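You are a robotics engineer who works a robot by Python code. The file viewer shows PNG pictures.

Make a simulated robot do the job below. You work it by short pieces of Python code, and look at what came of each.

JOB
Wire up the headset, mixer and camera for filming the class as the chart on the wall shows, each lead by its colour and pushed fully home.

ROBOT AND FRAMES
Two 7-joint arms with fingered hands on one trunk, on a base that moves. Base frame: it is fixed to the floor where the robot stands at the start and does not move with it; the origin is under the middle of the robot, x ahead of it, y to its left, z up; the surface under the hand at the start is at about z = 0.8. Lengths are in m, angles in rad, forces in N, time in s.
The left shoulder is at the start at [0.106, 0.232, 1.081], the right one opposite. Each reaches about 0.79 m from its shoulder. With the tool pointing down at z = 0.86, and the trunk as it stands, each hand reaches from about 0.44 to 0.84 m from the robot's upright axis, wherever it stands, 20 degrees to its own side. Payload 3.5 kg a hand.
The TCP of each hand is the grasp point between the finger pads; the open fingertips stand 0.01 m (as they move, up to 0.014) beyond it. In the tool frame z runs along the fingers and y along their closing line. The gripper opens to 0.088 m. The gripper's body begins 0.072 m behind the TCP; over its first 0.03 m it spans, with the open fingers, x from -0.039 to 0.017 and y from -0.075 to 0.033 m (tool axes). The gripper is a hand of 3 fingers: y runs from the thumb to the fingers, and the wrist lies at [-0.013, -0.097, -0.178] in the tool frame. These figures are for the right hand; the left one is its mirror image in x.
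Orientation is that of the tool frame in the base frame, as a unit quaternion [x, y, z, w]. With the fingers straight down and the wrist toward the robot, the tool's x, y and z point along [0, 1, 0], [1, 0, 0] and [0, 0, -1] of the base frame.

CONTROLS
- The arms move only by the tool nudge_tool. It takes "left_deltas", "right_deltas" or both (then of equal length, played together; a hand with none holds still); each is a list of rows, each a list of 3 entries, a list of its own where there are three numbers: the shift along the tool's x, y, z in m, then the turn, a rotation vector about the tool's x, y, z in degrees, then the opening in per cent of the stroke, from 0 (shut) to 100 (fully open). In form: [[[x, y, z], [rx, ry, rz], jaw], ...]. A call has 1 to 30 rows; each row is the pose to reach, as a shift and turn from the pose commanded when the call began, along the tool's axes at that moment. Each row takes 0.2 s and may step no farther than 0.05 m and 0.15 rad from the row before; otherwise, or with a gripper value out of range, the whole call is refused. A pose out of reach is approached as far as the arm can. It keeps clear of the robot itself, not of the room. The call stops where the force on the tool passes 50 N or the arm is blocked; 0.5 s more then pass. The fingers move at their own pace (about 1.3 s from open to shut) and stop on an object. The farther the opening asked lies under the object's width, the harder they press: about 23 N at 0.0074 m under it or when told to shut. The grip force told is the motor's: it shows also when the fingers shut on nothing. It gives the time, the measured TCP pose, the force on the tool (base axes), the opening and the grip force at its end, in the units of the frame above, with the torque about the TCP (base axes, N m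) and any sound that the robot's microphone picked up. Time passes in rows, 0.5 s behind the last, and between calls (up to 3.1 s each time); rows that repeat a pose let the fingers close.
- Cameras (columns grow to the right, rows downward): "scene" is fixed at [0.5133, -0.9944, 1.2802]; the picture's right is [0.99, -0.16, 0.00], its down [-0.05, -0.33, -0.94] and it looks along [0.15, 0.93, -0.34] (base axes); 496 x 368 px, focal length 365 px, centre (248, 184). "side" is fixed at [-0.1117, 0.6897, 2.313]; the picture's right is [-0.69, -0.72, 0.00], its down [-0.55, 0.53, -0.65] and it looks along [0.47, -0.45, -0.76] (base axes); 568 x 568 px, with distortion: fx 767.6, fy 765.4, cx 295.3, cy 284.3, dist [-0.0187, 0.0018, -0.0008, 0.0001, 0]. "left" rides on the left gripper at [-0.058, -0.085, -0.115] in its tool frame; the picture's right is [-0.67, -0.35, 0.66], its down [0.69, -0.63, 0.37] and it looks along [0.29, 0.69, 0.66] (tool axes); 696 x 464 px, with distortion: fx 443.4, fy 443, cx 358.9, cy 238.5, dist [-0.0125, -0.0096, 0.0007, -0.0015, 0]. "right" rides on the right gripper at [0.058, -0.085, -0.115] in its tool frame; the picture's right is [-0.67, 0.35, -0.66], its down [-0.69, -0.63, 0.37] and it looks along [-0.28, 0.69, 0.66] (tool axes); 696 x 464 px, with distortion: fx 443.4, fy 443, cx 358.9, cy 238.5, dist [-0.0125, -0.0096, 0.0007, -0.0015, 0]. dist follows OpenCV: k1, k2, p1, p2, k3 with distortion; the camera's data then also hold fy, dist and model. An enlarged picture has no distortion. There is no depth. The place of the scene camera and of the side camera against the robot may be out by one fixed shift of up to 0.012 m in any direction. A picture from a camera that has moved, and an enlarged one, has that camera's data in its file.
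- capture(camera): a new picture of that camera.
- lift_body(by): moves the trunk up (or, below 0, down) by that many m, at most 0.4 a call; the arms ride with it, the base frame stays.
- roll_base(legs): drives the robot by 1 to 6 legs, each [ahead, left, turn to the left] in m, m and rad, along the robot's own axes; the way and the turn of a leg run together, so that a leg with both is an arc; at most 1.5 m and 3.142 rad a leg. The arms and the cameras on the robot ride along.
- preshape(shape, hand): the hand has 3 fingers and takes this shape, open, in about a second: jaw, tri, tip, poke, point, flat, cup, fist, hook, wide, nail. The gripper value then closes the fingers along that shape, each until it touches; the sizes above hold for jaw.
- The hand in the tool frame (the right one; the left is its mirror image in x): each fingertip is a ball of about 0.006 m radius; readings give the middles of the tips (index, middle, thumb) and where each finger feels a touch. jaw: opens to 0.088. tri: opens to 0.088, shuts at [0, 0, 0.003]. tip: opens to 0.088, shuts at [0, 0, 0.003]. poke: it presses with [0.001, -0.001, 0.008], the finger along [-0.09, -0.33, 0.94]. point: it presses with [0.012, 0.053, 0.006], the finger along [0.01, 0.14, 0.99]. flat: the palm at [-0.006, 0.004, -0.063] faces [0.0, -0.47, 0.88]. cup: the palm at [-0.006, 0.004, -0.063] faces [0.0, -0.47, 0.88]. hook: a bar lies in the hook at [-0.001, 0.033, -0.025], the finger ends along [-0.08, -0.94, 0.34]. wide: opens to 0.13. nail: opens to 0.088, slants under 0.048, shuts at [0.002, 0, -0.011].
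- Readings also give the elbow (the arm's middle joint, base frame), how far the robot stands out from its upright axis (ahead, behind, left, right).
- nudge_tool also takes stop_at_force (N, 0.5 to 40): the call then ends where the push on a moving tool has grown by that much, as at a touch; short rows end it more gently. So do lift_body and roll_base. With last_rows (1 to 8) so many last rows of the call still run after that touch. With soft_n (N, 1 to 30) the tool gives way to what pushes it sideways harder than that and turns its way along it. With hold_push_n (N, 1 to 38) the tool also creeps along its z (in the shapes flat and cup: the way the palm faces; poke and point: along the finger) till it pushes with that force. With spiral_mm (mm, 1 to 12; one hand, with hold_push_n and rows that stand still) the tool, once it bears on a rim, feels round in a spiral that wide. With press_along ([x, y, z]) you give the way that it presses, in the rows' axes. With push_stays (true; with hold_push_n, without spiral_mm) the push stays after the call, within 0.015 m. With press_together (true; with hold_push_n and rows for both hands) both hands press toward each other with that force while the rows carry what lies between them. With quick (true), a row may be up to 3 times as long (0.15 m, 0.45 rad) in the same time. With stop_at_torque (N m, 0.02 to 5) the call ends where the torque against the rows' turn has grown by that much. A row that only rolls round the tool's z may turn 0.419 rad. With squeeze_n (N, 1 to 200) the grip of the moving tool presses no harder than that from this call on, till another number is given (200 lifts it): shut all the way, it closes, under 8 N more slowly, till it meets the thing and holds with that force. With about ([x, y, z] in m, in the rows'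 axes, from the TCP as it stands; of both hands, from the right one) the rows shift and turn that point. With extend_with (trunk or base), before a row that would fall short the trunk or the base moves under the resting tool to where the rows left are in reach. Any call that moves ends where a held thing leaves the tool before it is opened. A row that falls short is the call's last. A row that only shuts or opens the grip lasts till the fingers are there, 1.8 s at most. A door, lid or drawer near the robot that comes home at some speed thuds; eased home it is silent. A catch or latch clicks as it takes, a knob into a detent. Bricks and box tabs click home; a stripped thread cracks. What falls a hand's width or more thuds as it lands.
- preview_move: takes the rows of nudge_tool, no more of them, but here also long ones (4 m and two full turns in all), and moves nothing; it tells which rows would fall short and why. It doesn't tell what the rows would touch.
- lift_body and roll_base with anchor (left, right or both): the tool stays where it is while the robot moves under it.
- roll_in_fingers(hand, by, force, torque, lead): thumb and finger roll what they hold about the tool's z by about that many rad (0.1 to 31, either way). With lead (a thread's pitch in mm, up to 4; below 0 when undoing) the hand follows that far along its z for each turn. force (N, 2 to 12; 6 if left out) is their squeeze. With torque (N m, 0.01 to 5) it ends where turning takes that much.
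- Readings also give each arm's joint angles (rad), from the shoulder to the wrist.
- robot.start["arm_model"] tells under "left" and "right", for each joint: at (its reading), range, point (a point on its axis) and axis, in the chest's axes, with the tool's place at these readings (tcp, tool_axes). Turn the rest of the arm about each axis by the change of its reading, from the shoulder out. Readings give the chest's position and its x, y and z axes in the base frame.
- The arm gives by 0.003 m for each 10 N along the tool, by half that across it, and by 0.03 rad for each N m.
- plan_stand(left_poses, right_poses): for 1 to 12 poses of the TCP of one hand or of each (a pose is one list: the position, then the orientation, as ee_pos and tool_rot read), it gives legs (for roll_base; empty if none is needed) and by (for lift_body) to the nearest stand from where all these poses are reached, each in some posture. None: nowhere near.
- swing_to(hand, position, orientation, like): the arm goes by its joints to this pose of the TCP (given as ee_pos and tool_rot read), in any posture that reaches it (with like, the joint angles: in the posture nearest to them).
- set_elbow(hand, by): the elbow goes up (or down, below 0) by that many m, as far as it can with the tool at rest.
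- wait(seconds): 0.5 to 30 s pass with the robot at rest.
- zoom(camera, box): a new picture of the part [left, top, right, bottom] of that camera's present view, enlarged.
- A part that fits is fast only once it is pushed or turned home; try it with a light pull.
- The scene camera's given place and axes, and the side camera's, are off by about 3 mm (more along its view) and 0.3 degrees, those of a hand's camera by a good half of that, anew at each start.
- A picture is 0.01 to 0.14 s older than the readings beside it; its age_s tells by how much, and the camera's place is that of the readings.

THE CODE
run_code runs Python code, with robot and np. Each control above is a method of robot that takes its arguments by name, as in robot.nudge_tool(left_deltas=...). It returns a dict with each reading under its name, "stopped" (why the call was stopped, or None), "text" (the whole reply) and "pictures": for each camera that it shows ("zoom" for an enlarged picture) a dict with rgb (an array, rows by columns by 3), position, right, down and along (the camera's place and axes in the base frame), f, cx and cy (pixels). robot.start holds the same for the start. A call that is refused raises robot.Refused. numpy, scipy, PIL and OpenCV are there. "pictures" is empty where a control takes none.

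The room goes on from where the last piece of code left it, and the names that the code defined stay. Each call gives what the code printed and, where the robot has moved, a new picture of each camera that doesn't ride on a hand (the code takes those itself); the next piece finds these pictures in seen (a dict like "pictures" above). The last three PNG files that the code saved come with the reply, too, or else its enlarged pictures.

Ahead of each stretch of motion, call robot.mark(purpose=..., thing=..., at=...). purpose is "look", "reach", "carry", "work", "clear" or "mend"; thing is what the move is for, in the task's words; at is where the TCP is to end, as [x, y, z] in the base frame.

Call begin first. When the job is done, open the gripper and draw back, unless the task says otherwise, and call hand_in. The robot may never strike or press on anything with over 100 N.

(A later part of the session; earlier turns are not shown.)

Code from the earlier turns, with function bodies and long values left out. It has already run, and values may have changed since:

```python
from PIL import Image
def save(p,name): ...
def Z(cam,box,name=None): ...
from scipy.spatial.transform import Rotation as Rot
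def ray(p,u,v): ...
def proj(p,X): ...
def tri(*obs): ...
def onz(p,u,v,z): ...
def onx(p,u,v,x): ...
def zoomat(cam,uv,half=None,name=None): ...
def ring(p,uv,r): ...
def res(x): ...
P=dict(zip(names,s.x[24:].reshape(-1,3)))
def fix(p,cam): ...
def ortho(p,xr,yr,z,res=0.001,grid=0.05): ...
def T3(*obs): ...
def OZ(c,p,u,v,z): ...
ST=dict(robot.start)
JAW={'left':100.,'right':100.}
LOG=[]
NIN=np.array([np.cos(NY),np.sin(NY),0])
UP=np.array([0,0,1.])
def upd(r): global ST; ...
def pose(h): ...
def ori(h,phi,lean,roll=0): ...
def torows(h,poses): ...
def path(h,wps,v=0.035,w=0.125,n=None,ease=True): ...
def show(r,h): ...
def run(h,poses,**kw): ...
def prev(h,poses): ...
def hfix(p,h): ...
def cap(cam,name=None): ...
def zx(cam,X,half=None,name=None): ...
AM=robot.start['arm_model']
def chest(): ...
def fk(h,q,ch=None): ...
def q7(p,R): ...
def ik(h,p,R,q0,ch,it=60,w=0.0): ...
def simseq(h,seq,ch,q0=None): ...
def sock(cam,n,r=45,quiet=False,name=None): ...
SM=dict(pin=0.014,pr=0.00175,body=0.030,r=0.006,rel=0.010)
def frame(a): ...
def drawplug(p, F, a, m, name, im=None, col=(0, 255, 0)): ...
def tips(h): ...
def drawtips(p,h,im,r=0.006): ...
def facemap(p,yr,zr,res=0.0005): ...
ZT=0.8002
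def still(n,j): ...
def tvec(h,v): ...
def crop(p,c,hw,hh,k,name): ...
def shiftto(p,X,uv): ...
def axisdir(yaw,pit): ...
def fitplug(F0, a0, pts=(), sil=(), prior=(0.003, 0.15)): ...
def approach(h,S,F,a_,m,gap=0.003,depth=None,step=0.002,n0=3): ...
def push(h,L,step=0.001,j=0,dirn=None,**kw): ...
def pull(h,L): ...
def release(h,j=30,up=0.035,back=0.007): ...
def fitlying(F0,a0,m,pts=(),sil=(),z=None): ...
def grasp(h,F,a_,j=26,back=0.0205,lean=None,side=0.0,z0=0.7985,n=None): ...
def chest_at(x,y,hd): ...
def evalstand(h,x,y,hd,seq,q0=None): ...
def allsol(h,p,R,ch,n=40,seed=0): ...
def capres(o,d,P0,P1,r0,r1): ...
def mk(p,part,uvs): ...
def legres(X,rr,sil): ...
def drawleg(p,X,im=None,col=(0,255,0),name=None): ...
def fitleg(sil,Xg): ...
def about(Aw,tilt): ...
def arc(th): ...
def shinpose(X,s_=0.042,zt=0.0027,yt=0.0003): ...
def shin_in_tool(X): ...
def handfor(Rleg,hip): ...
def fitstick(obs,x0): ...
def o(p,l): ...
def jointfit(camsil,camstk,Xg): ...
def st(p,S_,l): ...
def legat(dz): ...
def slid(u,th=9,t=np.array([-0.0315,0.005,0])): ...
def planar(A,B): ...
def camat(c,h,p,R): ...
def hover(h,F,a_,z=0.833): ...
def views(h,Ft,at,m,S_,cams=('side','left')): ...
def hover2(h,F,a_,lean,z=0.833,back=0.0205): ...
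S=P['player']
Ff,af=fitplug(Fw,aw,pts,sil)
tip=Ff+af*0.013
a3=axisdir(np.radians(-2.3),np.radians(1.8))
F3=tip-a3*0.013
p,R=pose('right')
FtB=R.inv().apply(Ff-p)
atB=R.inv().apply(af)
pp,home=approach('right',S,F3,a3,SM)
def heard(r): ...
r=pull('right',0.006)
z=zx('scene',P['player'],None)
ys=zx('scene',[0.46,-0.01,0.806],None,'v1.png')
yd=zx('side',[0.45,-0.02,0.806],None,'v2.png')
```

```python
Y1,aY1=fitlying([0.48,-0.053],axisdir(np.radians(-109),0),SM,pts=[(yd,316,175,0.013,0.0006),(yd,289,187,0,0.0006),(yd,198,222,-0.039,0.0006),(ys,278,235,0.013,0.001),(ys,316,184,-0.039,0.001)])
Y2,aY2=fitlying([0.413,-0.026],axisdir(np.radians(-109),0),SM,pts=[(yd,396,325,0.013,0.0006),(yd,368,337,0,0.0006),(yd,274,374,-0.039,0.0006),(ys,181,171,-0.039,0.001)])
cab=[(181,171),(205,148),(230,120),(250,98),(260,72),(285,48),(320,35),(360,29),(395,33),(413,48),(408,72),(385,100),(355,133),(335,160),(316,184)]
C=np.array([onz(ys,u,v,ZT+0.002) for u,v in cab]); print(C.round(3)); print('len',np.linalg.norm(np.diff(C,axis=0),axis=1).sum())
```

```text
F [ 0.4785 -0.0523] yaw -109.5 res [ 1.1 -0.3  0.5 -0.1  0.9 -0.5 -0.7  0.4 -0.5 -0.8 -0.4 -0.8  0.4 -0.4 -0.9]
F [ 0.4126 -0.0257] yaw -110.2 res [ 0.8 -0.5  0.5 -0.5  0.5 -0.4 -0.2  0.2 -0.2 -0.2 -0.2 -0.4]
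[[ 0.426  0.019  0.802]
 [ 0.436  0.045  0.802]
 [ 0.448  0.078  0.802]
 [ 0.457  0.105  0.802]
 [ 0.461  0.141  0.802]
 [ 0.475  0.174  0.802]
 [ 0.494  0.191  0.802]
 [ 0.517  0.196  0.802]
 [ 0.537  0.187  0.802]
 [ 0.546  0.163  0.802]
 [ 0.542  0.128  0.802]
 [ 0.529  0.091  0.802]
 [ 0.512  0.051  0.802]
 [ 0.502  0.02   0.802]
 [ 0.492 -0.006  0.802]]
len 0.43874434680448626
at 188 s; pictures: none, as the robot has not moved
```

```python
tY,RY=hover2('right',Y2,aY2,10,z=0.7985); print(tY)
Rr=ori('right',-1.5,12)
tC=P['cammic']-NIN*0.012-UP*0.009; tR=P['rec']-NIN*0.012-UP*0.009
print(np.array(AM['right']['range']).T)
ps=robot.plan_stand(right_poses=[q7(tY,RY),q7(tY+UP*0.05,RY),q7(tC,Rr),q7(tR,Rr)]); print(ps['text'])
ps=robot.plan_stand(right_poses=[q7(tY,RY),q7(tY+UP*0.05,RY)]); print(ps['text'])
import time
t0=time.time()
for (x,y,hd) in [(0.122,-0.186,0),(0.05,-0.186,0),(0.0,-0.186,0),(0.05,-0.1,0),(0.0,-0.1,0),(0.0,0.0,0),(0.05,-0.186,15),(0.1,-0.186,20),(0.05,-0.25,15),(0.05,-0.186,25),(-0.05,-0.05,0)]:
    ch=chest_at(x,y,hd); s=''
    for nm,p_,R_ in (('pick',tY,RY),('cam',tC,Rr),('rec',tR,Rr)):
        o=allsol('right',p_,R_,ch,n=14)
        s+=f" {nm} "+(f"{o[0][0]:.2f} el{o[0][2][3].round(2)}" if o else 'none')
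        if nm=='pick' and o: s+=f" q{o[0][1].round(1)}"
    print((x,y,hd),s)
print(time.time()-t0)
```

```text
[ 0.4196 -0.011   0.7985]
[[-1.1519 -0.4014 -2.5656  0.0349 -2.8623 -2.8623 -3.002 ]
 [ 2.9671  2.5656  2.5656  2.5133  2.8623  2.8623  3.002 ]]
legs: [[0.0, 0.0, 0.262]]
by: 0.0
legs: [[0.0, 0.075, 0.0]]
by: 0.0
(0.122, -0.186, 0)  pick 0.02 el[ 0.45 -0.22  1.01] q[ 1.8 -0.3 -1.4  1.5  2.3 -2.8 -2.7] cam 0.93 el[ 0.47 -0.55  0.94] rec 0.89 el[ 0.52 -0.47  1.  ]
(0.05, -0.186, 0)  pick 0.12 el[ 0.38 -0.21  1.11] q[ 2.2 -0.2 -1.7  1.3  2.1 -1.9  2.9] cam none rec none
(0.0, -0.186, 0)  pick 0.23 el[ 0.34 -0.22  1.1 ] q[ 2.1 -0.2 -1.7  1.2  2.  -1.9  2.7] cam none rec none
(0.05, -0.1, 0)  pick 0.01 el[ 0.43 -0.23  1.  ] q[ 1.7  0.1 -1.4  1.7  2.2 -2.9 -2.8] cam none rec none
(0.0, -0.1, 0)  pick 0.09 el[ 0.38 -0.21  1.11] q[ 2.   0.1 -1.7  1.6  1.9 -2.   2.9] cam none rec none
(0.0, 0.0, 0)  pick 0.01 el[ 0.4  -0.24  0.99] q[ 1.5  0.4 -1.4  2.   2.1 -2.9 -2.9] cam none rec none
(0.05, -0.186, 15)  pick 0.01 el[ 0.24 -0.1   1.21] q[ 2.9 -0.4 -2.4  1.6  2.8 -0.9  2.3] cam 0.86 el[ 0.46 -0.51  0.96] rec 0.90 el[ 0.5  -0.43  0.99]
(0.1, -0.186, 20)  pick 0.01 el[ 0.51 -0.18  1.03] q[ 1.7  0.1 -1.5  1.8  2.5 -2.8 -2.4] cam 0.78 el[ 0.47 -0.56  0.94] rec 1.11 el[ 0.53 -0.46  0.92]
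(0.05, -0.25, 15)  pick 0.05 el[ 0.4  -0.2   1.11] q[ 2.1 -0.1 -1.8  1.3  2.2 -1.9  3. ] cam 0.95 el[ 0.47 -0.55  0.95] rec 0.77 el[ 0.51 -0.45  1.01]
(0.05, -0.186, 25)  pick 0.01 el[ 0.5  -0.19  1.02] q[ 1.7  0.3 -1.5  1.8  2.5 -2.9 -2.5] cam 0.87 el[ 0.47 -0.51  0.94] rec 1.10 el[ 0.5  -0.43  0.94]
(-0.05, -0.05, 0)  pick 0.20 el[ 0.35 -0.22  1.1 ] q[ 1.9  0.3 -1.7  1.7  1.8 -2.   2.8] cam none rec none
11.392685890197754
at 188 s; pictures: scene, side
```

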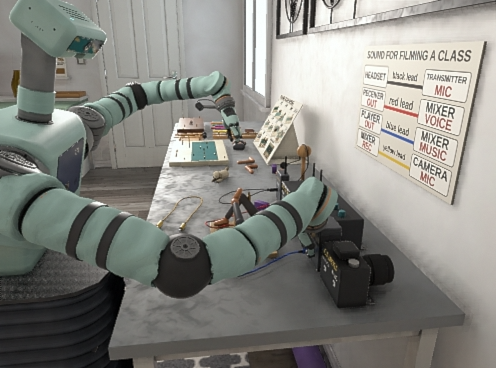

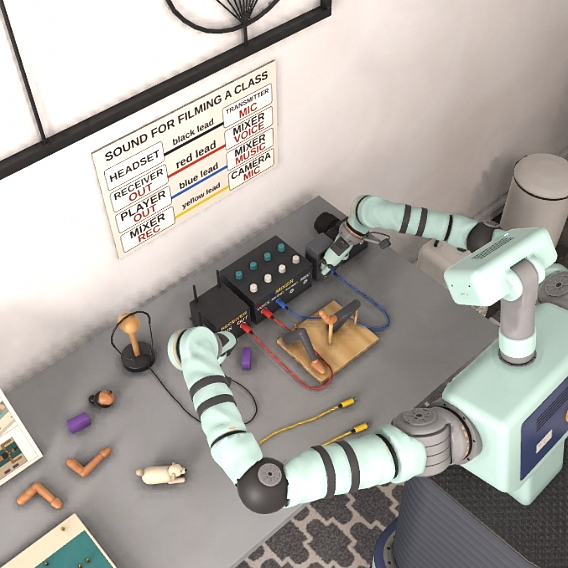

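```python
print(AM['right']['at'],AM['right']['tcp'],AM['right']['tool_axes'])
lo,hi=np.array(AM['right']['range']).T
def allsol2(h,p,R,ch,n=14,seed=0):
    rng=np.random.default_rng(seed); out=[]
    for k in range(n):
        q0=np.array([1.5,0.6,-1.0,1.5,2.1,-2.0,-1.8])+rng.normal(0,0.4,7); q,e,pts=ik(h,p,R,np.clip(q0,lo+.05,hi-.05),ch,it=50)
        if e<5e-4 and q[5]<0 and q[6]<0 and pts[3][2]>0.92: out.append((np.minimum(q-lo,hi-q).min(),q,pts))
    return sorted(out,key=lambda t:-t[0])
for (x,y,hd) in [(0.1,0.0,0),(0.1,0.1,0),(0.1,0.2,0),(0.05,0.1,0),(0.05,0.2,0),(0.0,0.1,0),(0.0,0.2,0),(-0.08,0.1,0),(-0.08,0.2,0),(0.05,0.1,-20),(0.05,0.2,-20),(0.05,0.3,-20),(0.1,0.3,-20),(0.1,0.3,0)]:
    ch=chest_at(x,y,hd); o=allsol2('right',tY,RY,ch)
    print((x,y,hd),(f"{o[0][0]:.2f} el{o[0][2][3].round(2)} q{o[0][1].round(1)}" if o else 'none'))
```

```text
[1.52472, 1.67237, -0.51784, 2.07572, 2.2904, -1.99701, 1.51756] [0.3846, -0.2974, 0.1468] [[0.0007, 1.0, -0.001], [0.969, -0.0004, 0.2471], [0.2471, -0.0011, -0.969]]
(0.1, 0.0, 0) 0.30 el[ 0.51 -0.17  1.07] q[ 1.8  0.3 -1.7  2.2  2.2 -2.5 -2.7]
(0.1, 0.1, 0) none
(0.1, 0.2, 0) none
(0.05, 0.1, 0) 0.10 el[ 0.44 -0.22  1.02] q[ 1.5  0.7 -1.5  2.4  2.  -2.7 -2.8]
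(0.05, 0.2, 0) none
(0.0, 0.1, 0) none
(0.0, 0.2, 0) none
(-0.08, 0.1, 0) none
(-0.08, 0.2, 0) none
(0.05, 0.1, -20) none
(0.05, 0.2, -20) none
(0.05, 0.3, -20) none
(0.1, 0.3, -20) none
(0.1, 0.3, 0) none
at 188 s; pictures: none, as the robot has not moved
```

```python
def rel(p,R,st):
    bx,by,bh=ST['robot x, y, heading']; Rz=Rot.from_euler('z',bh-np.radians(st[2]))
    return Rz.apply(np.array(p)-np.array([st[0],st[1],0]))+np.array([bx,by,0]),Rz*R
def pv(h,poses):
    r=robot.preview_move(**{h+'_deltas':torows(h,poses)}); return r['text'].split('\n'+h+' fingertips')[0][:420]
p,R=pose('right')
for st in [(0.1,0.0,0),(0.05,0.05,0),(0.05,0.1,0),(0.05,0.15,0),(0.0,0.15,0),(0.0,0.2,0),(0.05,0.2,0),(0.0,0.25,0),(-0.05,0.2,0),(0.05,0.3,0)]:
    a,Ra=rel(tY,RY,st)
    up1=p-NIN*0.03+UP*0.08
    mid=(up1+a)/2; mid[2]=0.95
    seq=[(up1,R,26),(mid,ori('right',-55,10),26),(a+UP*0.13,Ra,26),(a+UP*0.03,Ra,26),(a,Ra,26),(a+UP*0.06,Ra,0),(np.array([0.6,-0.38,0.87]),ori('right',-55,10),0),(tC-NIN*0.04,Rr,0),(tC,Rr,0)]
    o=allsol('right',tY,RY,chest_at(*st),n=10)
    print(st,a.round(2),pv('right',seq),(f"| {o[0][0]:.2f} el{o[0][2][3].round(2)} q{o[0][1].round(1)}" if o else 'none'))
```

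```text
(0.1, 0.0, 0) [ 0.44 -0.2   0.8 ] right hand would fall short: row 4, 5, 6 (row 4: the arm would meet the robot's body; short by 0.029 m and 0.0 rad; another posture of the arm reaches the last pose; with extend_with the robot looks for a place from which the rows are in reach) | 0.01 el[ 0.5  -0.19  1.03] q[ 1.7  0.3 -1.6  2.2  2.4 -2.9 -2.4]
(0.05, 0.05, 0) [ 0.49 -0.25  0.8 ] right hand would fall short: row 5 (row 5: the arm would meet the robot's body; short by 0.028 m and 0.0 rad; another posture of the arm reaches the last pose; with extend_with the robot looks for a place from which the rows are in reach) | 0.01 el[ 0.45 -0.22  1.01] q[ 1.6  0.5 -1.5  2.3  2.2 -2.9 -2.7]
(0.05, 0.1, 0) [ 0.49 -0.3   0.8 ] right hand would fall short: row 4, 5, 6, 8 (row 4: joint 7 at its end (1 is at the shoulder); short by 0.02 m and 0.0 rad; another posture of the arm reaches the last pose; with extend_with the robot looks for a place from which the rows are in reach) | 0.01 el[ 0.44 -0.23  1.01] q[ 1.5  0.7 -1.5  2.4  2.1 -2.9 -2.8]
(0.05, 0.15, 0) [ 0.49 -0.35  0.8 ] right hand would fall short: row 3, 4, 5, 6, 7 (row 3: joint 4, 6 at its end (1 is at the shoulder); short by 0.046 m and 0.332 rad; another posture of the arm reaches the last pose; with extend_with the robot looks for a place from which the rows are in reach) none
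(0.0, 0.15, 0) [ 0.54 -0.35  0.8 ] every row is in reach | 0.10 el[ 0.37 -0.23  1.06] q[ 1.6  1.  -1.6  2.4  1.6 -2.2  2.9]
(0.0, 0.2, 0) [ 0.54 -0.4   0.8 ] every row is in reach | 0.09 el[ 0.28 -0.24  0.94] q[ 0.9  1.  -0.9  2.4  1.6 -2.6  2.7]
(0.05, 0.2, 0) [ 0.49 -0.4   0.8 ] right hand would fall short: row 3, 4, 5, 6, 7 (row 3: joint 4 at its end (1 is at the shoulder); short by 0.069 m and 0.471 rad; another posture of the arm reaches the last pose; with extend_with the robot looks for a place from which the rows are in reach) none
(0.0, 0.25, 0) [ 0.54 -0.45  0.8 ] right hand would fall short: row 4 (row 4: joint 4, 6 at its end (1 is at the shoulder); short by 0.102 m and 0.017 rad; another posture of the arm reaches the last pose; with extend_with the robot looks for a place from which the rows are in reach) | 0.06 el[ 0.24 -0.23  0.97] q[ 0.8  1.2 -0.8  2.5  1.4 -2.3  2.4]
(-0.05, 0.2, 0) [ 0.59 -0.4   0.8 ] every row is in reach | 0.26 el[ 0.25 -0.23  0.95] q[ 1.   1.  -0.9  2.3  1.5 -2.4  2.4]
(0.05, 0.3, 0) [ 0.49 -0.5   0.8 ] right hand would fall short: row 3, 4, 5, 6, 7 (row 3: joint 4 at its end (1 is at the shoulder); short by 0.08 m and 0.454 rad; another posture of the arm reaches the last pose; with extend_with the robot looks for a place from which the rows are in reach) none
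at 188 s; pictures: scene, side
```

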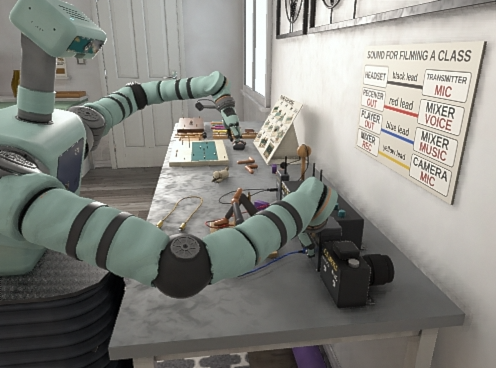

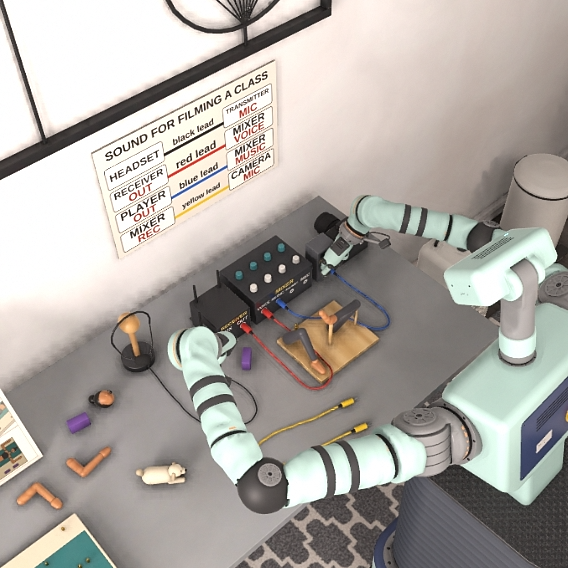

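```python
print(len(LOG))
for i,r_ in enumerate(LOG):
    print(i,r_.get('time_s'),list(r_.get('pictures',{}).keys()),np.round(r_.get('left_ee_pos',[0]),2),r_.get('left_grasp_force'),np.round(r_.get('right_ee_pos',[0]),2),r_.get('right_grasp_force'),r_.get('robot x, y, heading'))
```

```text
75
0 2.0 [] [ 0.64 -0.04  1.1 ] 0.0 [ 0.59 -0.4   1.12] 0.0 [0.1272, -0.1027, 0.005]
1 5.3 [] [0.69 0.15 0.86] 0.0 [ 0.59 -0.4   1.12] 0.0 [0.127, -0.1026, 0.005]
2 7.3 [] [0.69 0.15 0.81] 0.0 [ 0.59 -0.4   1.12] 0.1 [0.127, -0.1026, 0.005]
3 9.3 [] [0.69 0.15 0.81] 0.1 [ 0.59 -0.4   1.12] 0.2 [0.127, -0.1026, 0.005]
4 10.8 [] [0.69 0.15 0.81] 17.8 [ 0.59 -0.4   1.12] 0.0 [0.127, -0.1026, 0.005]
5 12.0 [] [0.7  0.15 0.83] 11.8 [ 0.59 -0.4   1.12] 0.0 [0.127, -0.1027, 0.005]
6 12.9 [] [0.7  0.15 0.83] 0.1 [ 0.59 -0.4   1.12] 0.1 [0.127, -0.1026, 0.005]
7 14.7 [] [0.69 0.15 0.82] 0.0 [ 0.59 -0.4   1.12] 0.0 [0.127, -0.1026, 0.005]
8 16.1 [] [0.69 0.15 0.8 ] 0.0 [ 0.59 -0.4   1.12] 0.1 [0.127, -0.1026, 0.005]
9 17.4 [] [0.69 0.15 0.8 ] 0.0 [ 0.59 -0.4   1.12] 0.0 [0.127, -0.1026, 0.005]
10 19.9 [] [0.69 0.15 0.8 ] 5.2 [ 0.59 -0.4   1.12] 0.1 [0.127, -0.1026, 0.005]
11 22.2 [] [0.75 0.13 0.83] 5.8 [ 0.59 -0.4   1.12] 0.1 [0.127, -0.1026, 0.005]
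12 25.2 [] [0.78 0.12 0.83] 20.1 [ 0.59 -0.4   1.12] 0.1 [0.127, -0.1027, 0.005]
13 28.0 [] [0.79 0.12 0.83] 20.4 [ 0.59 -0.4   1.12] 0.0 [0.127, -0.1026, 0.005]
14 29.5 [] [0.78 0.12 0.83] 17.0 [ 0.59 -0.4   1.12] 0.1 [0.127, -0.1027, 0.005]
15 31.5 [] [0.78 0.12 0.86] 0.0 [ 0.59 -0.4   1.12] 0.1 [0.127, -0.1027, 0.005]
16 36.0 [] [ 0.54 -0.23  0.83] 0.0 [ 0.59 -0.4   1.12] 0.0 [0.127, -0.1027, 0.005]
17 37.2 [] [ 0.54 -0.23  0.8 ] 0.0 [ 0.59 -0.4   1.12] 0.0 [0.127, -0.1026, 0.005]
18 40.1 [] [ 0.54 -0.23  0.8 ] 4.9 [ 0.59 -0.4   1.12] 0.1 [0.127, -0.1026, 0.005]
19 45.6 [] [0.66 0.02 0.86] 8.9 [ 0.59 -0.4   1.12] 0.1 [0.127, -0.1026, 0.005]
20 47.9 [] [0.74 0.   0.83] 8.9 [ 0.59 -0.4   1.12] 0.0 [0.127, -0.1026, 0.005]
21 51.0 [] [0.77 0.   0.82] 14.6 [ 0.59 -0.4   1.12] 0.2 [0.127, -0.1026, 0.005]
22 54.1 [] [0.78 0.   0.82] 23.2 [ 0.59 -0.4   1.12] 0.0 [0.1271, -0.1027, 0.005]
23 57.4 [] [0.75 0.   0.83] 0.1 [ 0.59 -0.4   1.12] 0.0 [0.127, -0.1026, 0.005]
24 59.8 [] [0.75 0.   0.83] 9.7 [ 0.59 -0.4   1.12] 0.0 [0.127, -0.1026, 0.005]
25 63.7 [] [0.77 0.   0.83] 12.2 [ 0.59 -0.4   1.12] 0.1 [0.1269, -0.1026, 0.005]
26 65.5 [] [0.77 0.   0.83] 11.9 [ 0.59 -0.4   1.12] 0.1 [0.127, -0.1027, 0.005]
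27 69.5 [] [0.66 0.02 0.96] 0.1 [ 0.59 -0.4   1.12] 0.0 [0.127, -0.1026, 0.005]
28 71.0 [] [ 0.66 -0.06  0.97] 0.0 [ 0.58 -0.48  1.12] 0.1 [0.1219, -0.1858, 0.002]
29 75.2 [] [ 0.38 -0.25  0.84] 0.0 [ 0.58 -0.48  1.12] 0.0 [0.1219, -0.1855, 0.002]
30 76.4 [] [ 0.39 -0.26  0.8 ] 0.0 [ 0.58 -0.48  1.12] 0.1 [0.1219, -0.1855, 0.002]
31 78.9 [] [ 0.38 -0.26  0.8 ] 4.8 [ 0.58 -0.48  1.12] 0.0 [0.1219, -0.1855, 0.002]
32 83.6 [] [ 0.5  -0.01  1.01] 7.3 [ 0.58 -0.48  1.12] 0.1 [0.1219, -0.1855, 0.002]
33 87.8 [] [ 0.5  -0.01  1.01] 7.3 [ 0.66 -0.17  0.9 ] 0.0 [0.1219, -0.1855, 0.002]
34 89.9 [] [ 0.5  -0.01  1.01] 7.0 [ 0.66 -0.17  0.9 ] 6.8 [0.1219, -0.1855, 0.002]
35 90.4 [] [ 0.5  -0.01  1.01] 7.3 [ 0.66 -0.17  0.9 ] 6.1 [0.1219, -0.1855, 0.002]
36 93.9 [] [ 0.5  -0.01  1.01] 7.2 [ 0.71 -0.18  0.89] 6.1 [0.1219, -0.1855, 0.002]
37 96.2 [] [ 0.5  -0.01  1.01] 7.0 [ 0.71 -0.19  0.88] 6.3 [0.1219, -0.1855, 0.002]
38 99.7 [] [ 0.5  -0.01  1.01] 7.2 [ 0.71 -0.22  0.86] 0.1 [0.1219, -0.1855, 0.002]
39 101.4 [] [ 0.5  -0.01  1.01] 7.3 [ 0.71 -0.21  0.86] 6.8 [0.1219, -0.1855, 0.002]
40 105.9 [] [ 0.5  -0.01  1.01] 7.1 [ 0.66 -0.17  0.92] 12.0 [0.1219, -0.1855, 0.002]
41 108.0 [] [ 0.5  -0.01  1.01] 6.9 [ 0.66 -0.18  0.91] 11.7 [0.1219, -0.1855, 0.002]
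42 111.0 [] [ 0.5  -0.01  1.01] 6.9 [ 0.66 -0.18  0.9 ] 12.2 [0.1219, -0.1855, 0.002]
43 113.3 [] [ 0.5  -0.01  1.01] 6.4 [ 0.63 -0.18  0.9 ] 14.5 [0.1219, -0.1855, 0.002]
44 114.5 [] [ 0.5  -0.01  1.01] 7.2 [ 0.62 -0.17  0.9 ] 14.1 [0.1219, -0.1855, 0.002]
45 118.8 [] [ 0.5  -0.01  1.01] 6.9 [ 0.53 -0.33  1.  ] 0.1 [0.1219, -0.1855, 0.002]
46 119.7 [] [ 0.5  -0.01  1.01] 7.5 [ 0.53 -0.33  1.  ] 0.0 [0.1219, -0.1855, 0.002]
47 123.0 [] [ 0.74 -0.08  0.93] 7.4 [ 0.53 -0.33  1.  ] 0.1 [0.1219, -0.1855, 0.002]
48 125.2 [] [ 0.74 -0.07  0.83] 6.7 [ 0.53 -0.33  1.  ] 0.1 [0.1219, -0.1855, 0.002]
49 126.5 [] [ 0.75 -0.07  0.83] 8.6 [ 0.53 -0.33  1.  ] 0.1 [0.1219, -0.1855, 0.002]
50 130.7 [] [ 0.76 -0.07  0.83] 16.8 [ 0.53 -0.33  1.  ] 0.1 [0.1219, -0.1855, 0.002]
51 134.3 [] [ 0.75 -0.07  0.83] 9.9 [ 0.53 -0.33  1.  ] 0.0 [0.1219, -0.1855, 0.002]
52 137.2 [] [ 0.76 -0.07  0.83] 12.2 [ 0.53 -0.33  1.  ] 0.0 [0.1221, -0.1855, 0.002]
53 139.5 [] [ 0.77 -0.07  0.83] 13.8 [ 0.53 -0.33  1.  ] 0.0 [0.1219, -0.1855, 0.002]
54 141.0 [] [ 0.77 -0.07  0.83] 14.5 [ 0.53 -0.33  1.  ] 0.1 [0.1219, -0.1855, 0.002]
55 145.2 [] [0.66 0.17 0.99] 0.2 [ 0.53 -0.33  1.  ] 0.0 [0.1219, -0.1855, 0.002]
56 148.5 [] [0.66 0.17 0.99] 0.0 [ 0.66 -0.28  0.83] 0.0 [0.1219, -0.1855, 0.002]
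57 149.5 [] [0.66 0.17 0.99] 0.0 [ 0.66 -0.28  0.83] 0.1 [0.1219, -0.1855, 0.002]
58 150.6 [] [0.66 0.17 0.99] 0.1 [ 0.66 -0.28  0.8 ] 0.0 [0.1219, -0.1855, 0.002]
59 152.9 [] [0.66 0.17 0.99] 0.1 [ 0.66 -0.28  0.8 ] 4.9 [0.1219, -0.1855, 0.002]
60 156.8 [] [0.66 0.17 0.99] 0.2 [ 0.75 -0.11  0.83] 8.8 [0.1219, -0.1855, 0.002]
61 161.7 [] [0.66 0.17 0.99] 0.1 [ 0.77 -0.11  0.83] 14.8 [0.1219, -0.1855, 0.002]
62 164.4 [] [0.66 0.17 0.99] 0.1 [ 0.77 -0.11  0.83] 19.6 [0.122, -0.1856, 0.002]
63 166.6 [] [0.66 0.17 0.99] 0.0 [ 0.78 -0.11  0.83] 19.7 [0.1218, -0.1855, 0.002]
64 167.6 [] [0.66 0.17 0.99] 0.0 [ 0.78 -0.11  0.83] 19.8 [0.122, -0.1855, 0.002]
65 168.9 [] [0.66 0.17 0.99] 0.2 [ 0.78 -0.11  0.83] 20.3 [0.1219, -0.1855, 0.002]
66 170.9 [] [0.66 0.17 0.99] 0.0 [ 0.76 -0.11  0.87] 0.0 [0.1219, -0.1855, 0.002]
67 174.2 [] [0.66 0.17 0.99] 0.0 [ 0.75 -0.4   0.83] 0.1 [0.1219, -0.1855, 0.002]
68 175.3 [] [0.66 0.17 0.99] 0.0 [ 0.75 -0.4   0.8 ] 0.0 [0.1219, -0.1855, 0.002]
69 177.0 [] [0.66 0.17 0.99] 0.0 [ 0.75 -0.4   0.8 ] 0.1 [0.1219, -0.1855, 0.002]
70 178.3 [] [0.66 0.17 0.99] 0.1 [ 0.75 -0.4   0.82] 9.5 [0.1219, -0.1855, 0.002]
71 180.8 [] [0.66 0.17 0.99] 0.1 [ 0.75 -0.28  0.83] 9.0 [0.1219, -0.1855, 0.002]
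72 183.3 [] [0.66 0.17 0.99] 0.2 [ 0.77 -0.28  0.83] 15.7 [0.1219, -0.1855, 0.002]
73 186.6 [] [0.66 0.17 0.99] 0.0 [ 0.78 -0.28  0.83] 19.7 [0.1219, -0.1855, 0.002]
74 187.6 [] [0.66 0.16 0.99] 0.1 [ 0.78 -0.28  0.83] 20.2 [0.122, -0.1855, 0.002]
at 188 s; pictures: none, as the robot has not moved
```

```python
sp=robot.start['pictures']; print(sp.keys())
Image.fromarray(sp['side']['rgb'].astype(np.uint8)).crop((200,220,480,500)).resize((1000,1000),Image.BICUBIC).save('a.png')
Image.fromarray(sp['scene']['rgb'].astype(np.uint8)).crop((110,170,400,350)).resize((1160,720),Image.BICUBIC).save('b.png')
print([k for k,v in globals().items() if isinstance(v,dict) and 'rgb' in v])
```

```text
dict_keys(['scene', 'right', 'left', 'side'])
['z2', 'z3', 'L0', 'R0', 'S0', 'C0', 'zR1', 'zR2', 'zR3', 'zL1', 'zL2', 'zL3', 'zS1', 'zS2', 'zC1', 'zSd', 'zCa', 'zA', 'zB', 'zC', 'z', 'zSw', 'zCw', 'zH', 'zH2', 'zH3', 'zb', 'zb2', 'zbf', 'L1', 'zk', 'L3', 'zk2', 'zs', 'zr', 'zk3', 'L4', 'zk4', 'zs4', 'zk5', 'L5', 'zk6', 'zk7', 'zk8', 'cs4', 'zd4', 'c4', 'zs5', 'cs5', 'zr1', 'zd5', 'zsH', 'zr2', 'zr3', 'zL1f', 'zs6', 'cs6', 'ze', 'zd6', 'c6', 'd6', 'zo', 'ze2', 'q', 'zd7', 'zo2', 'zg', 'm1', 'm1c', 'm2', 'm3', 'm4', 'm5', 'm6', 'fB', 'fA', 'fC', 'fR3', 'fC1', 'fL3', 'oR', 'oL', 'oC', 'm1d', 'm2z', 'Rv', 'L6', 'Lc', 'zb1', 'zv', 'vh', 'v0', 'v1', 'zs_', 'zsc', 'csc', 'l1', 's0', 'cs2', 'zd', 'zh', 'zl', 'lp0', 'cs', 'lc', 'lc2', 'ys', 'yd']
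at 188 s; pictures: a.png, b.png
```

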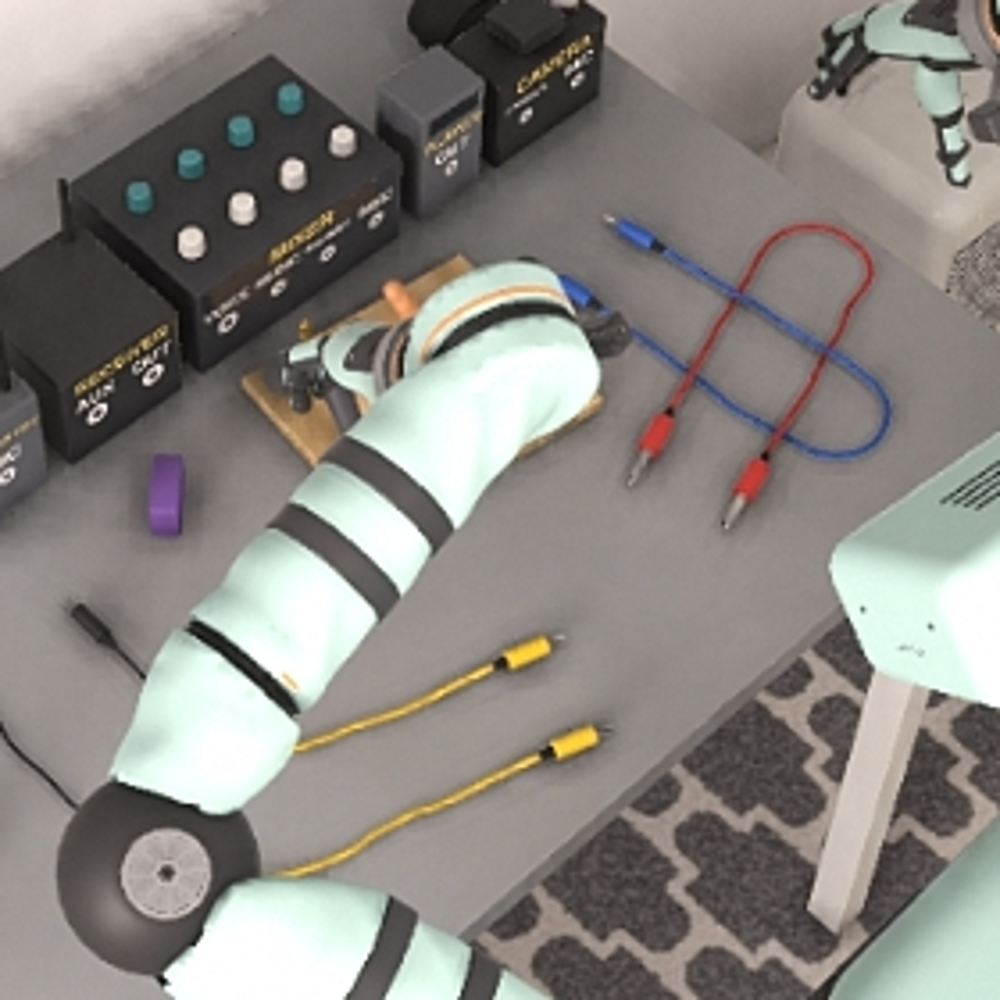

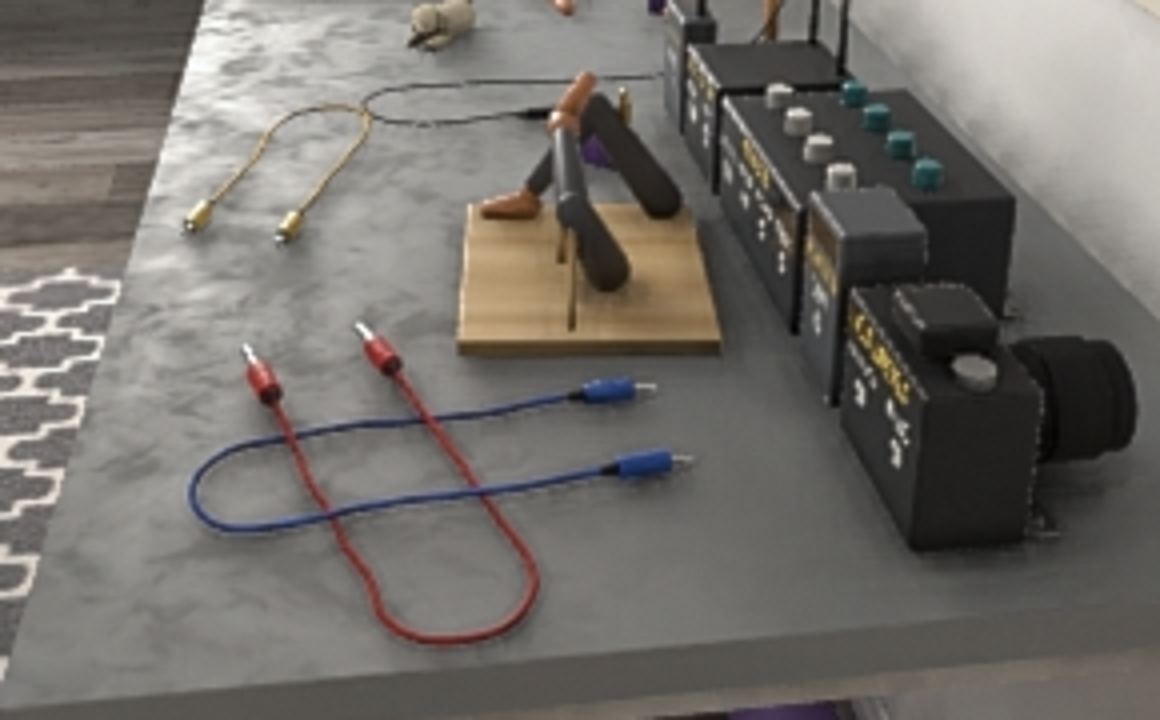

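```python
L3=15
tY,RY=hover2('right',Y2,aY2,L3,z=0.7975,back=0.021)
Rr=ori('right',-1.5,L3); tR=P['rec']-NIN*0.014-UP*0.009
p,R=pose('right')
for st in [(0.0,0.12,0),(0.0,0.17,0),(-0.03,0.1,0),(-0.03,0.15,0),(-0.03,0.2,0),(-0.06,0.05,0),(-0.06,0.1,0),(-0.06,0.15,0),(-0.06,0.2,0),(-0.1,0.0,0),(-0.1,0.05,0),(-0.1,0.1,0),(-0.1,0.15,0),(-0.1,0.2,0)]:
    a,Ra=rel(tY,RY,st)
    up1=p-NIN*0.015+UP*0.04
    seq=[(up1,R,26)]
    for u in (0.25,0.5,0.75,1): seq.append((up1+(a+UP*0.1-up1)*u,ori('right',-110*u,L3),26))
    seq+=[(a+UP*0.03,Ra,26),(a,Ra,26),(a+UP*0.06,Ra,0)]
    b=a+UP*0.06; c=np.array([0.72,-0.30,0.875])
    for u in (0.25,0.5,0.75,1): seq.append((b+(c-b)*u,ori('right',-110*(1-u),L3),0))
    seq+=[(tR-NIN*0.025+UP*0.03,Rr,0),(tR,Rr,0)]
    print(st,a.round(2),pv('right',seq)[:170])
```

```text
(0.0, 0.12, 0) [ 0.54 -0.32  0.8 ] every row is in reach
(0.0, 0.17, 0) [ 0.54 -0.37  0.8 ] every row is in reach
(-0.03, 0.1, 0) [ 0.57 -0.3   0.8 ] every row is in reach
(-0.03, 0.15, 0) [ 0.57 -0.35  0.8 ] every row is in reach
(-0.03, 0.2, 0) [ 0.57 -0.4   0.8 ] every row is in reach
(-0.06, 0.05, 0) [ 0.6  -0.25  0.8 ] every row is in reach
(-0.06, 0.1, 0) [ 0.6 -0.3  0.8] every row is in reach
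(-0.06, 0.15, 0) [ 0.6  -0.35  0.8 ] every row is in reach
(-0.06, 0.2, 0) [ 0.6 -0.4  0.8] every row is in reach
(-0.1, 0.0, 0) [ 0.64 -0.2   0.8 ] every row is in reach
(-0.1, 0.05, 0) [ 0.64 -0.25  0.8 ] every row is in reach
(-0.1, 0.1, 0) [ 0.64 -0.3   0.8 ] every row is in reach
(-0.1, 0.15, 0) [ 0.64 -0.35  0.8 ] every row is in reach
(-0.1, 0.2, 0) [ 0.64 -0.4   0.8 ] every row is in reach
at 188 s; pictures: scene, side
```

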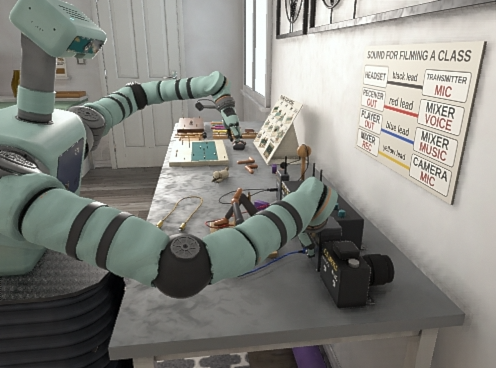

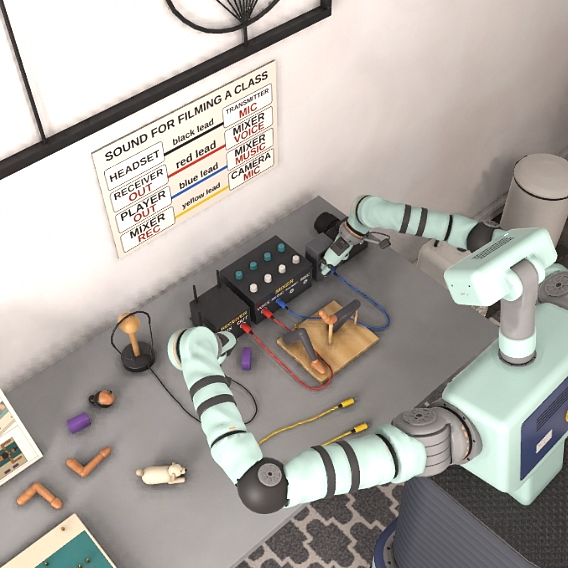

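```python
stB=(-0.03,0.13,0)
a,Ra=rel(tY,RY,stB)
p,R=pose('right')
robot.mark(purpose='clear',thing='blue plug in player OUT',at=[float(x) for x in p-NIN*0.014+UP*0.036])
r=run('right',[(p,R,25),(p-NIN*0.002+UP*0.008,R,25),(p-NIN*0.007+UP*0.022,R,26),(p-NIN*0.014+UP*0.036,R,26)])
robot.mark(purpose='reach',thing='yellow plug nearest the table edge',at=[float(tY[0]),float(tY[1]),0.885])
pp=path('right',[(np.array([0.72,-0.30,0.885]),ori('right',-22,L3),26),(a+UP*0.09,Ra,26)],v=0.035,w=0.135)
print(len(pp),pv('right',pp))
r=run('right',pp); print(r['right_elbow'],r['right_joint angles'])
lz=zx('left',P['player'],None,'v1.png'); lrec0=zx('left',P['rec'],None,'v2.png')
z=zx('scene',P['player'],None); q=crop(z,proj(z,P['player']),110,75,4,'v0.png')
```

```text
right t 189.6 stop None pos [0.7627, -0.2776, 0.8658] F [0.8, -1.3, 0.0] T [0.01, 0.01, 0.0] gap 0.0225 grip 0.0
   {"right joints allow a turn about the tool's z of": [3.316, -1.047]}
16 every row is in reach
right t 193.2 stop None pos [0.572, -0.3279, 0.8896] F [0.1, 0.1, 0.0] T [0.0, 0.02, -0.02] gap 0.0221 grip 0.0
   {"right joints allow a turn about the tool's z of": [1.047, -2.793]}
[0.5034, -0.5425, 1.1254] [1.829, 0.935, -1.497, 2.271, 2.004, -2.349, 2.84]
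at 193 s; pictures: scene, side, v1.png, v2.png, v0.png
```

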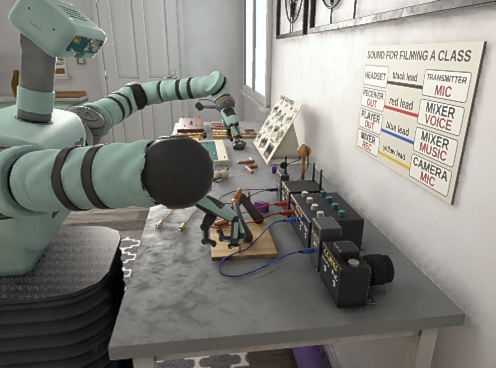

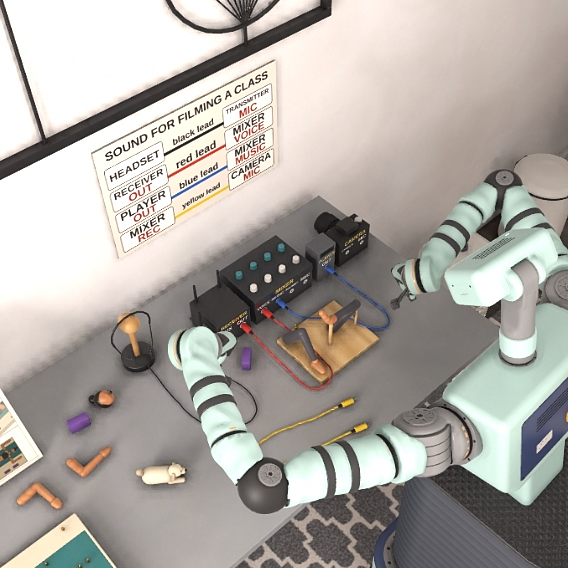

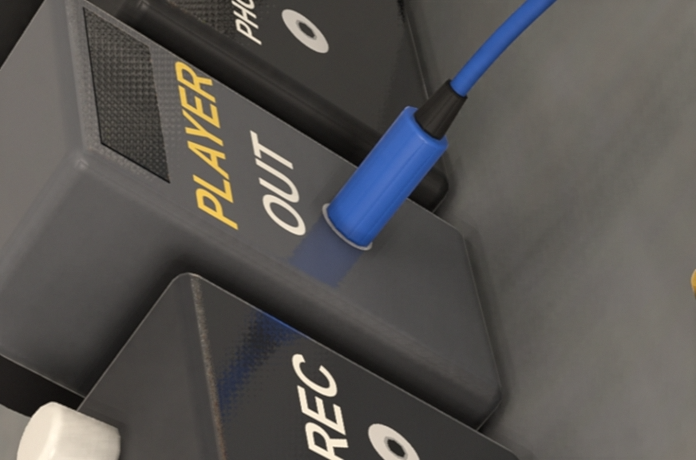

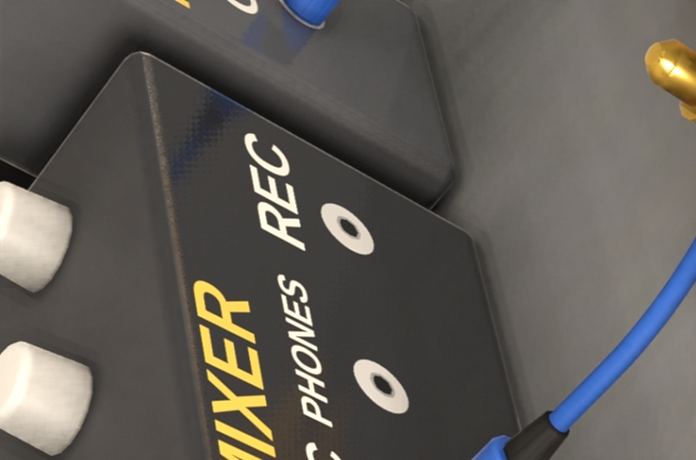

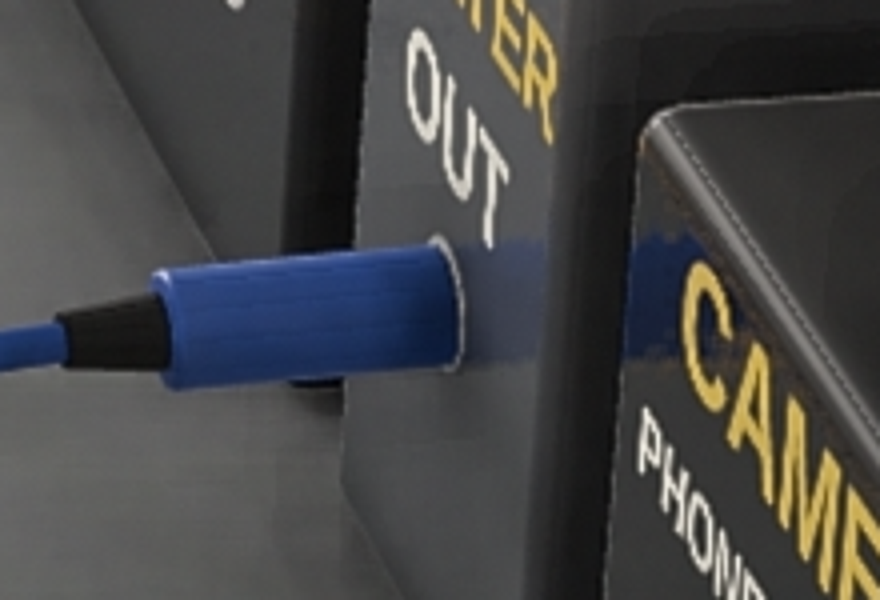

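```python
for st in [(-0.03,0.13,0),(-0.045,0.13,0),(-0.015,0.13,0),(-0.03,0.115,0),(-0.03,0.145,0),(-0.04,0.16,0)]:
    a,Ra=rel(tY,RY,st)
    seq=[(a+UP*u,Ra,26) for u in (0.06,0.035,0.015,0,-0.003)]+[(a+UP*0.03,Ra,0),(a+UP*0.06,Ra,0)]
    b=a+UP*0.06; c=np.array([0.72,-0.30,0.875])
    for u in np.linspace(0,1,14)[1:]: seq.append((b+(c-b)*u,ori('right',-110*(1-u),L3),0))
    seq+=[(tR-NIN*0.025+UP*0.03,Rr,0),(tR,Rr,0)]
    print(st,a.round(2),pv('right',seq)[:170])
```

```text
(-0.03, 0.13, 0) [ 0.57 -0.33  0.8 ] every row is in reach
(-0.045, 0.13, 0) [ 0.59 -0.33  0.8 ] every row is in reach
(-0.015, 0.13, 0) [ 0.56 -0.33  0.8 ] every row is in reach
(-0.03, 0.115, 0) [ 0.57 -0.31  0.8 ] every row is in reach
(-0.03, 0.145, 0) [ 0.57 -0.34  0.8 ] every row is in reach
(-0.04, 0.16, 0) [ 0.58 -0.36  0.8 ] every row is in reach
at 193 s; pictures: scene, side
```

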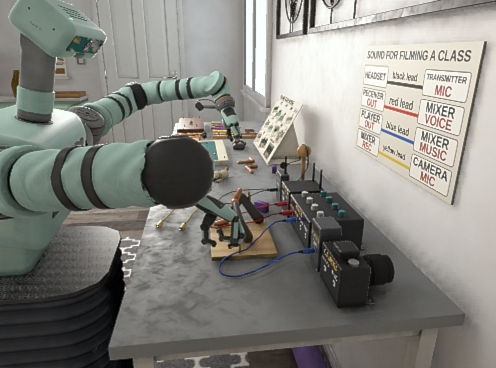

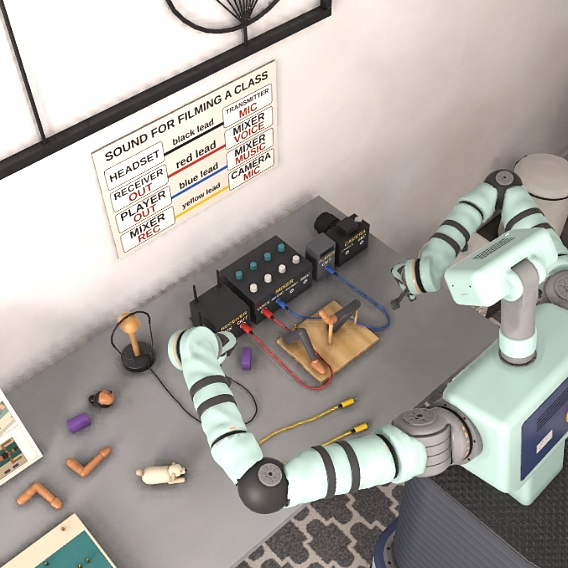

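```python
def rollto(x,y,hd=0.0,**kw):
    bx,by,bh=ST['robot x, y, heading']; d=Rot.from_euler('z',-bh).apply([x-bx,y-by,0])
    r=upd(robot.roll_base(legs=[[float(d[0]),float(d[1]),float(np.radians(hd)-bh)]],**kw)); print(r['robot x, y, heading'],r['stopped']); return r
r=rollto(-0.03,0.13); show(r,'right')
zh=zx('right',Y2-aY2*0.015,110); drawplug(zh,Y2,aY2,SM,'vh.png')
zs=zx('scene',Y2-aY2*0.015,None); q=crop(zs,proj(zs,Y2-aY2*0.012),110,75,4,'v0.png'); drawplug(q,Y2,aY2,SM,'v0.png')
```

```text
[-0.0245, 0.1313, -0.009] None
right t 195.9 stop None pos [0.4205, -0.0169, 0.8892] F [-0.3, 0.0, 0.9] T [0.0, -0.05, 0.03] gap 0.0221 grip 0.1
at 196 s; pictures: scene, side, vh.png, v0.png
```

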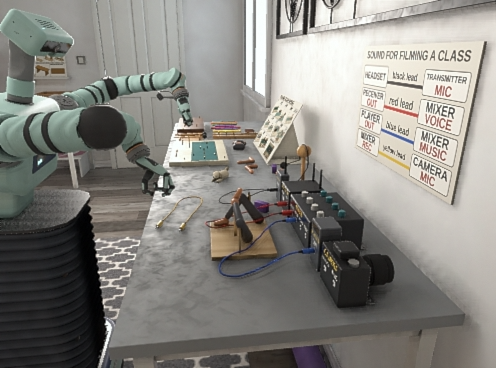

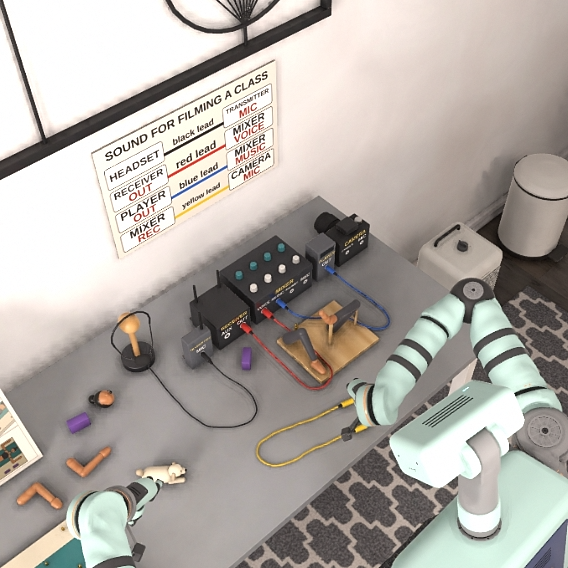

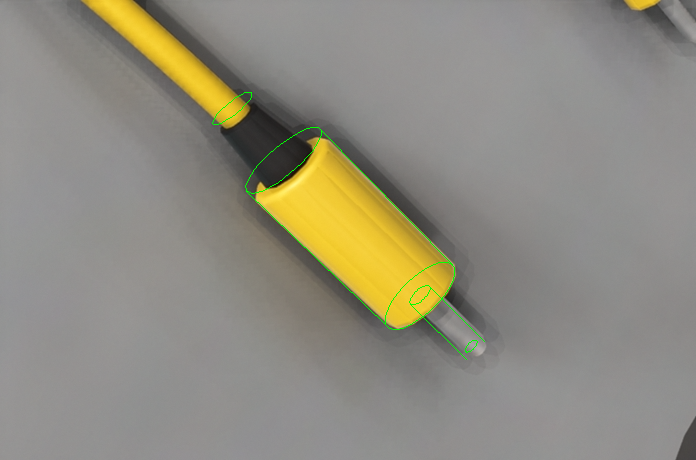

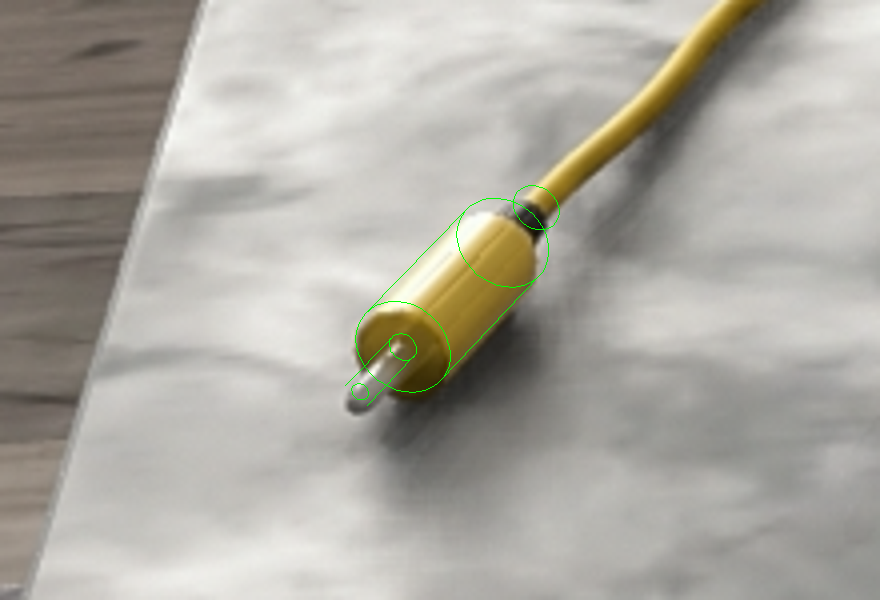

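```python
Y2,aY2=fitlying(Y2,aY2,SM,pts=[(zh,483,352,0.013,0.0004),(zh,234,116,-0.039,0.0006),(q,355,405,0.013,0.001)],sil=[(zh,258,201,0.006,0.0003),(zh,388,326,0.006,0.0003),(zh,329,143,0.006,0.0003),(zh,454,266,0.006,0.0003)])
tY,RY=hover2('right',Y2,aY2,L3,z=0.7975,back=0.021)
robot.mark(purpose='reach',thing='yellow plug nearest the table edge',at=[float(x) for x in tY])
def grasp2(h,t,Rg,j=26):
    mid=t+UP*0.025
    pp=path(h,[(mid,Rg,j),(t+UP*0.001,Rg,j)],v=0.02); print(len(pp),pv(h,pp)); r=run(h,pp)
    if abs(r[h+'_force'][2])>4 or r['stopped']: print('contact on the way down'); return None
    if np.linalg.norm((pose(h)[0]-t)[:2])>0.003: print('off target'); return None
    r=upd(robot.nudge_tool(**{h+'_deltas':still(5,j)+still(1,0)},hold_push_n=3,squeeze_n=5,press_along=tvec(h,-UP))); JAW[h]=0; show(r,h); print(r[h+'_fingertips'])
    return r
r=grasp2('right',tY,RY)
zh=zx('right',Y2-aY2*0.015,110); drawplug(zh,Y2,aY2,SM,'vh.png')
zs=zx('scene',Y2-aY2*0.015,None); q=crop(zs,proj(zs,Y2-aY2*0.012),110,75,4,'v0.png'); drawplug(q,Y2,aY2,SM,'v0.png')
print(ST['right_joint angles'],ST['right_elbow'])
```

```text
F [ 0.4124 -0.0268] yaw -109.2 res [-0.4 -0.3  0.1  0.5  0.1  0.1 -0.5  0.   0.1 -1.1  0.1 -0.8 -0.4]
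6 every row is in reach
right t 197.4 stop None pos [0.4192, -0.0129, 0.7983] F [1.0, -1.0, 0.1] T [0.01, -0.01, -0.01] gap 0.0225 grip 0.0
   {'right_touch': [[0.0043, 0.0137, -0.0043], None, None], "right joints allow a turn about the tool's z of": [0.175, -3.142]}
right t 199.1 stop None pos [0.4193, -0.0136, 0.7965] F [1.0, -0.2, 3.6] T [0.03, -0.04, -0.01] gap 0.0146 grip 0.0
   {'left_mean force': [-0.04, -0.03, 0.27], 'right_mean force': [0.32, -0.1, 2.4], 'right_touch': [[0.0054, 0.0065, -0.0046], None, [0.0057, -0.009, -0.0065]], "right joints allow a turn about the tool's z of": [0.175, -3.316]}
[[0.0034, 0.011, -0.0109], [-0.0067, -0.0042, -0.0406], [0.0018, -0.0137, -0.0117]]
[1.658, 0.824, -1.63, 2.196, 1.693, -2.241, 2.831] [0.3552, -0.2169, 1.0652]
at 199 s; pictures: scene, side, vh.png, v0.png
```

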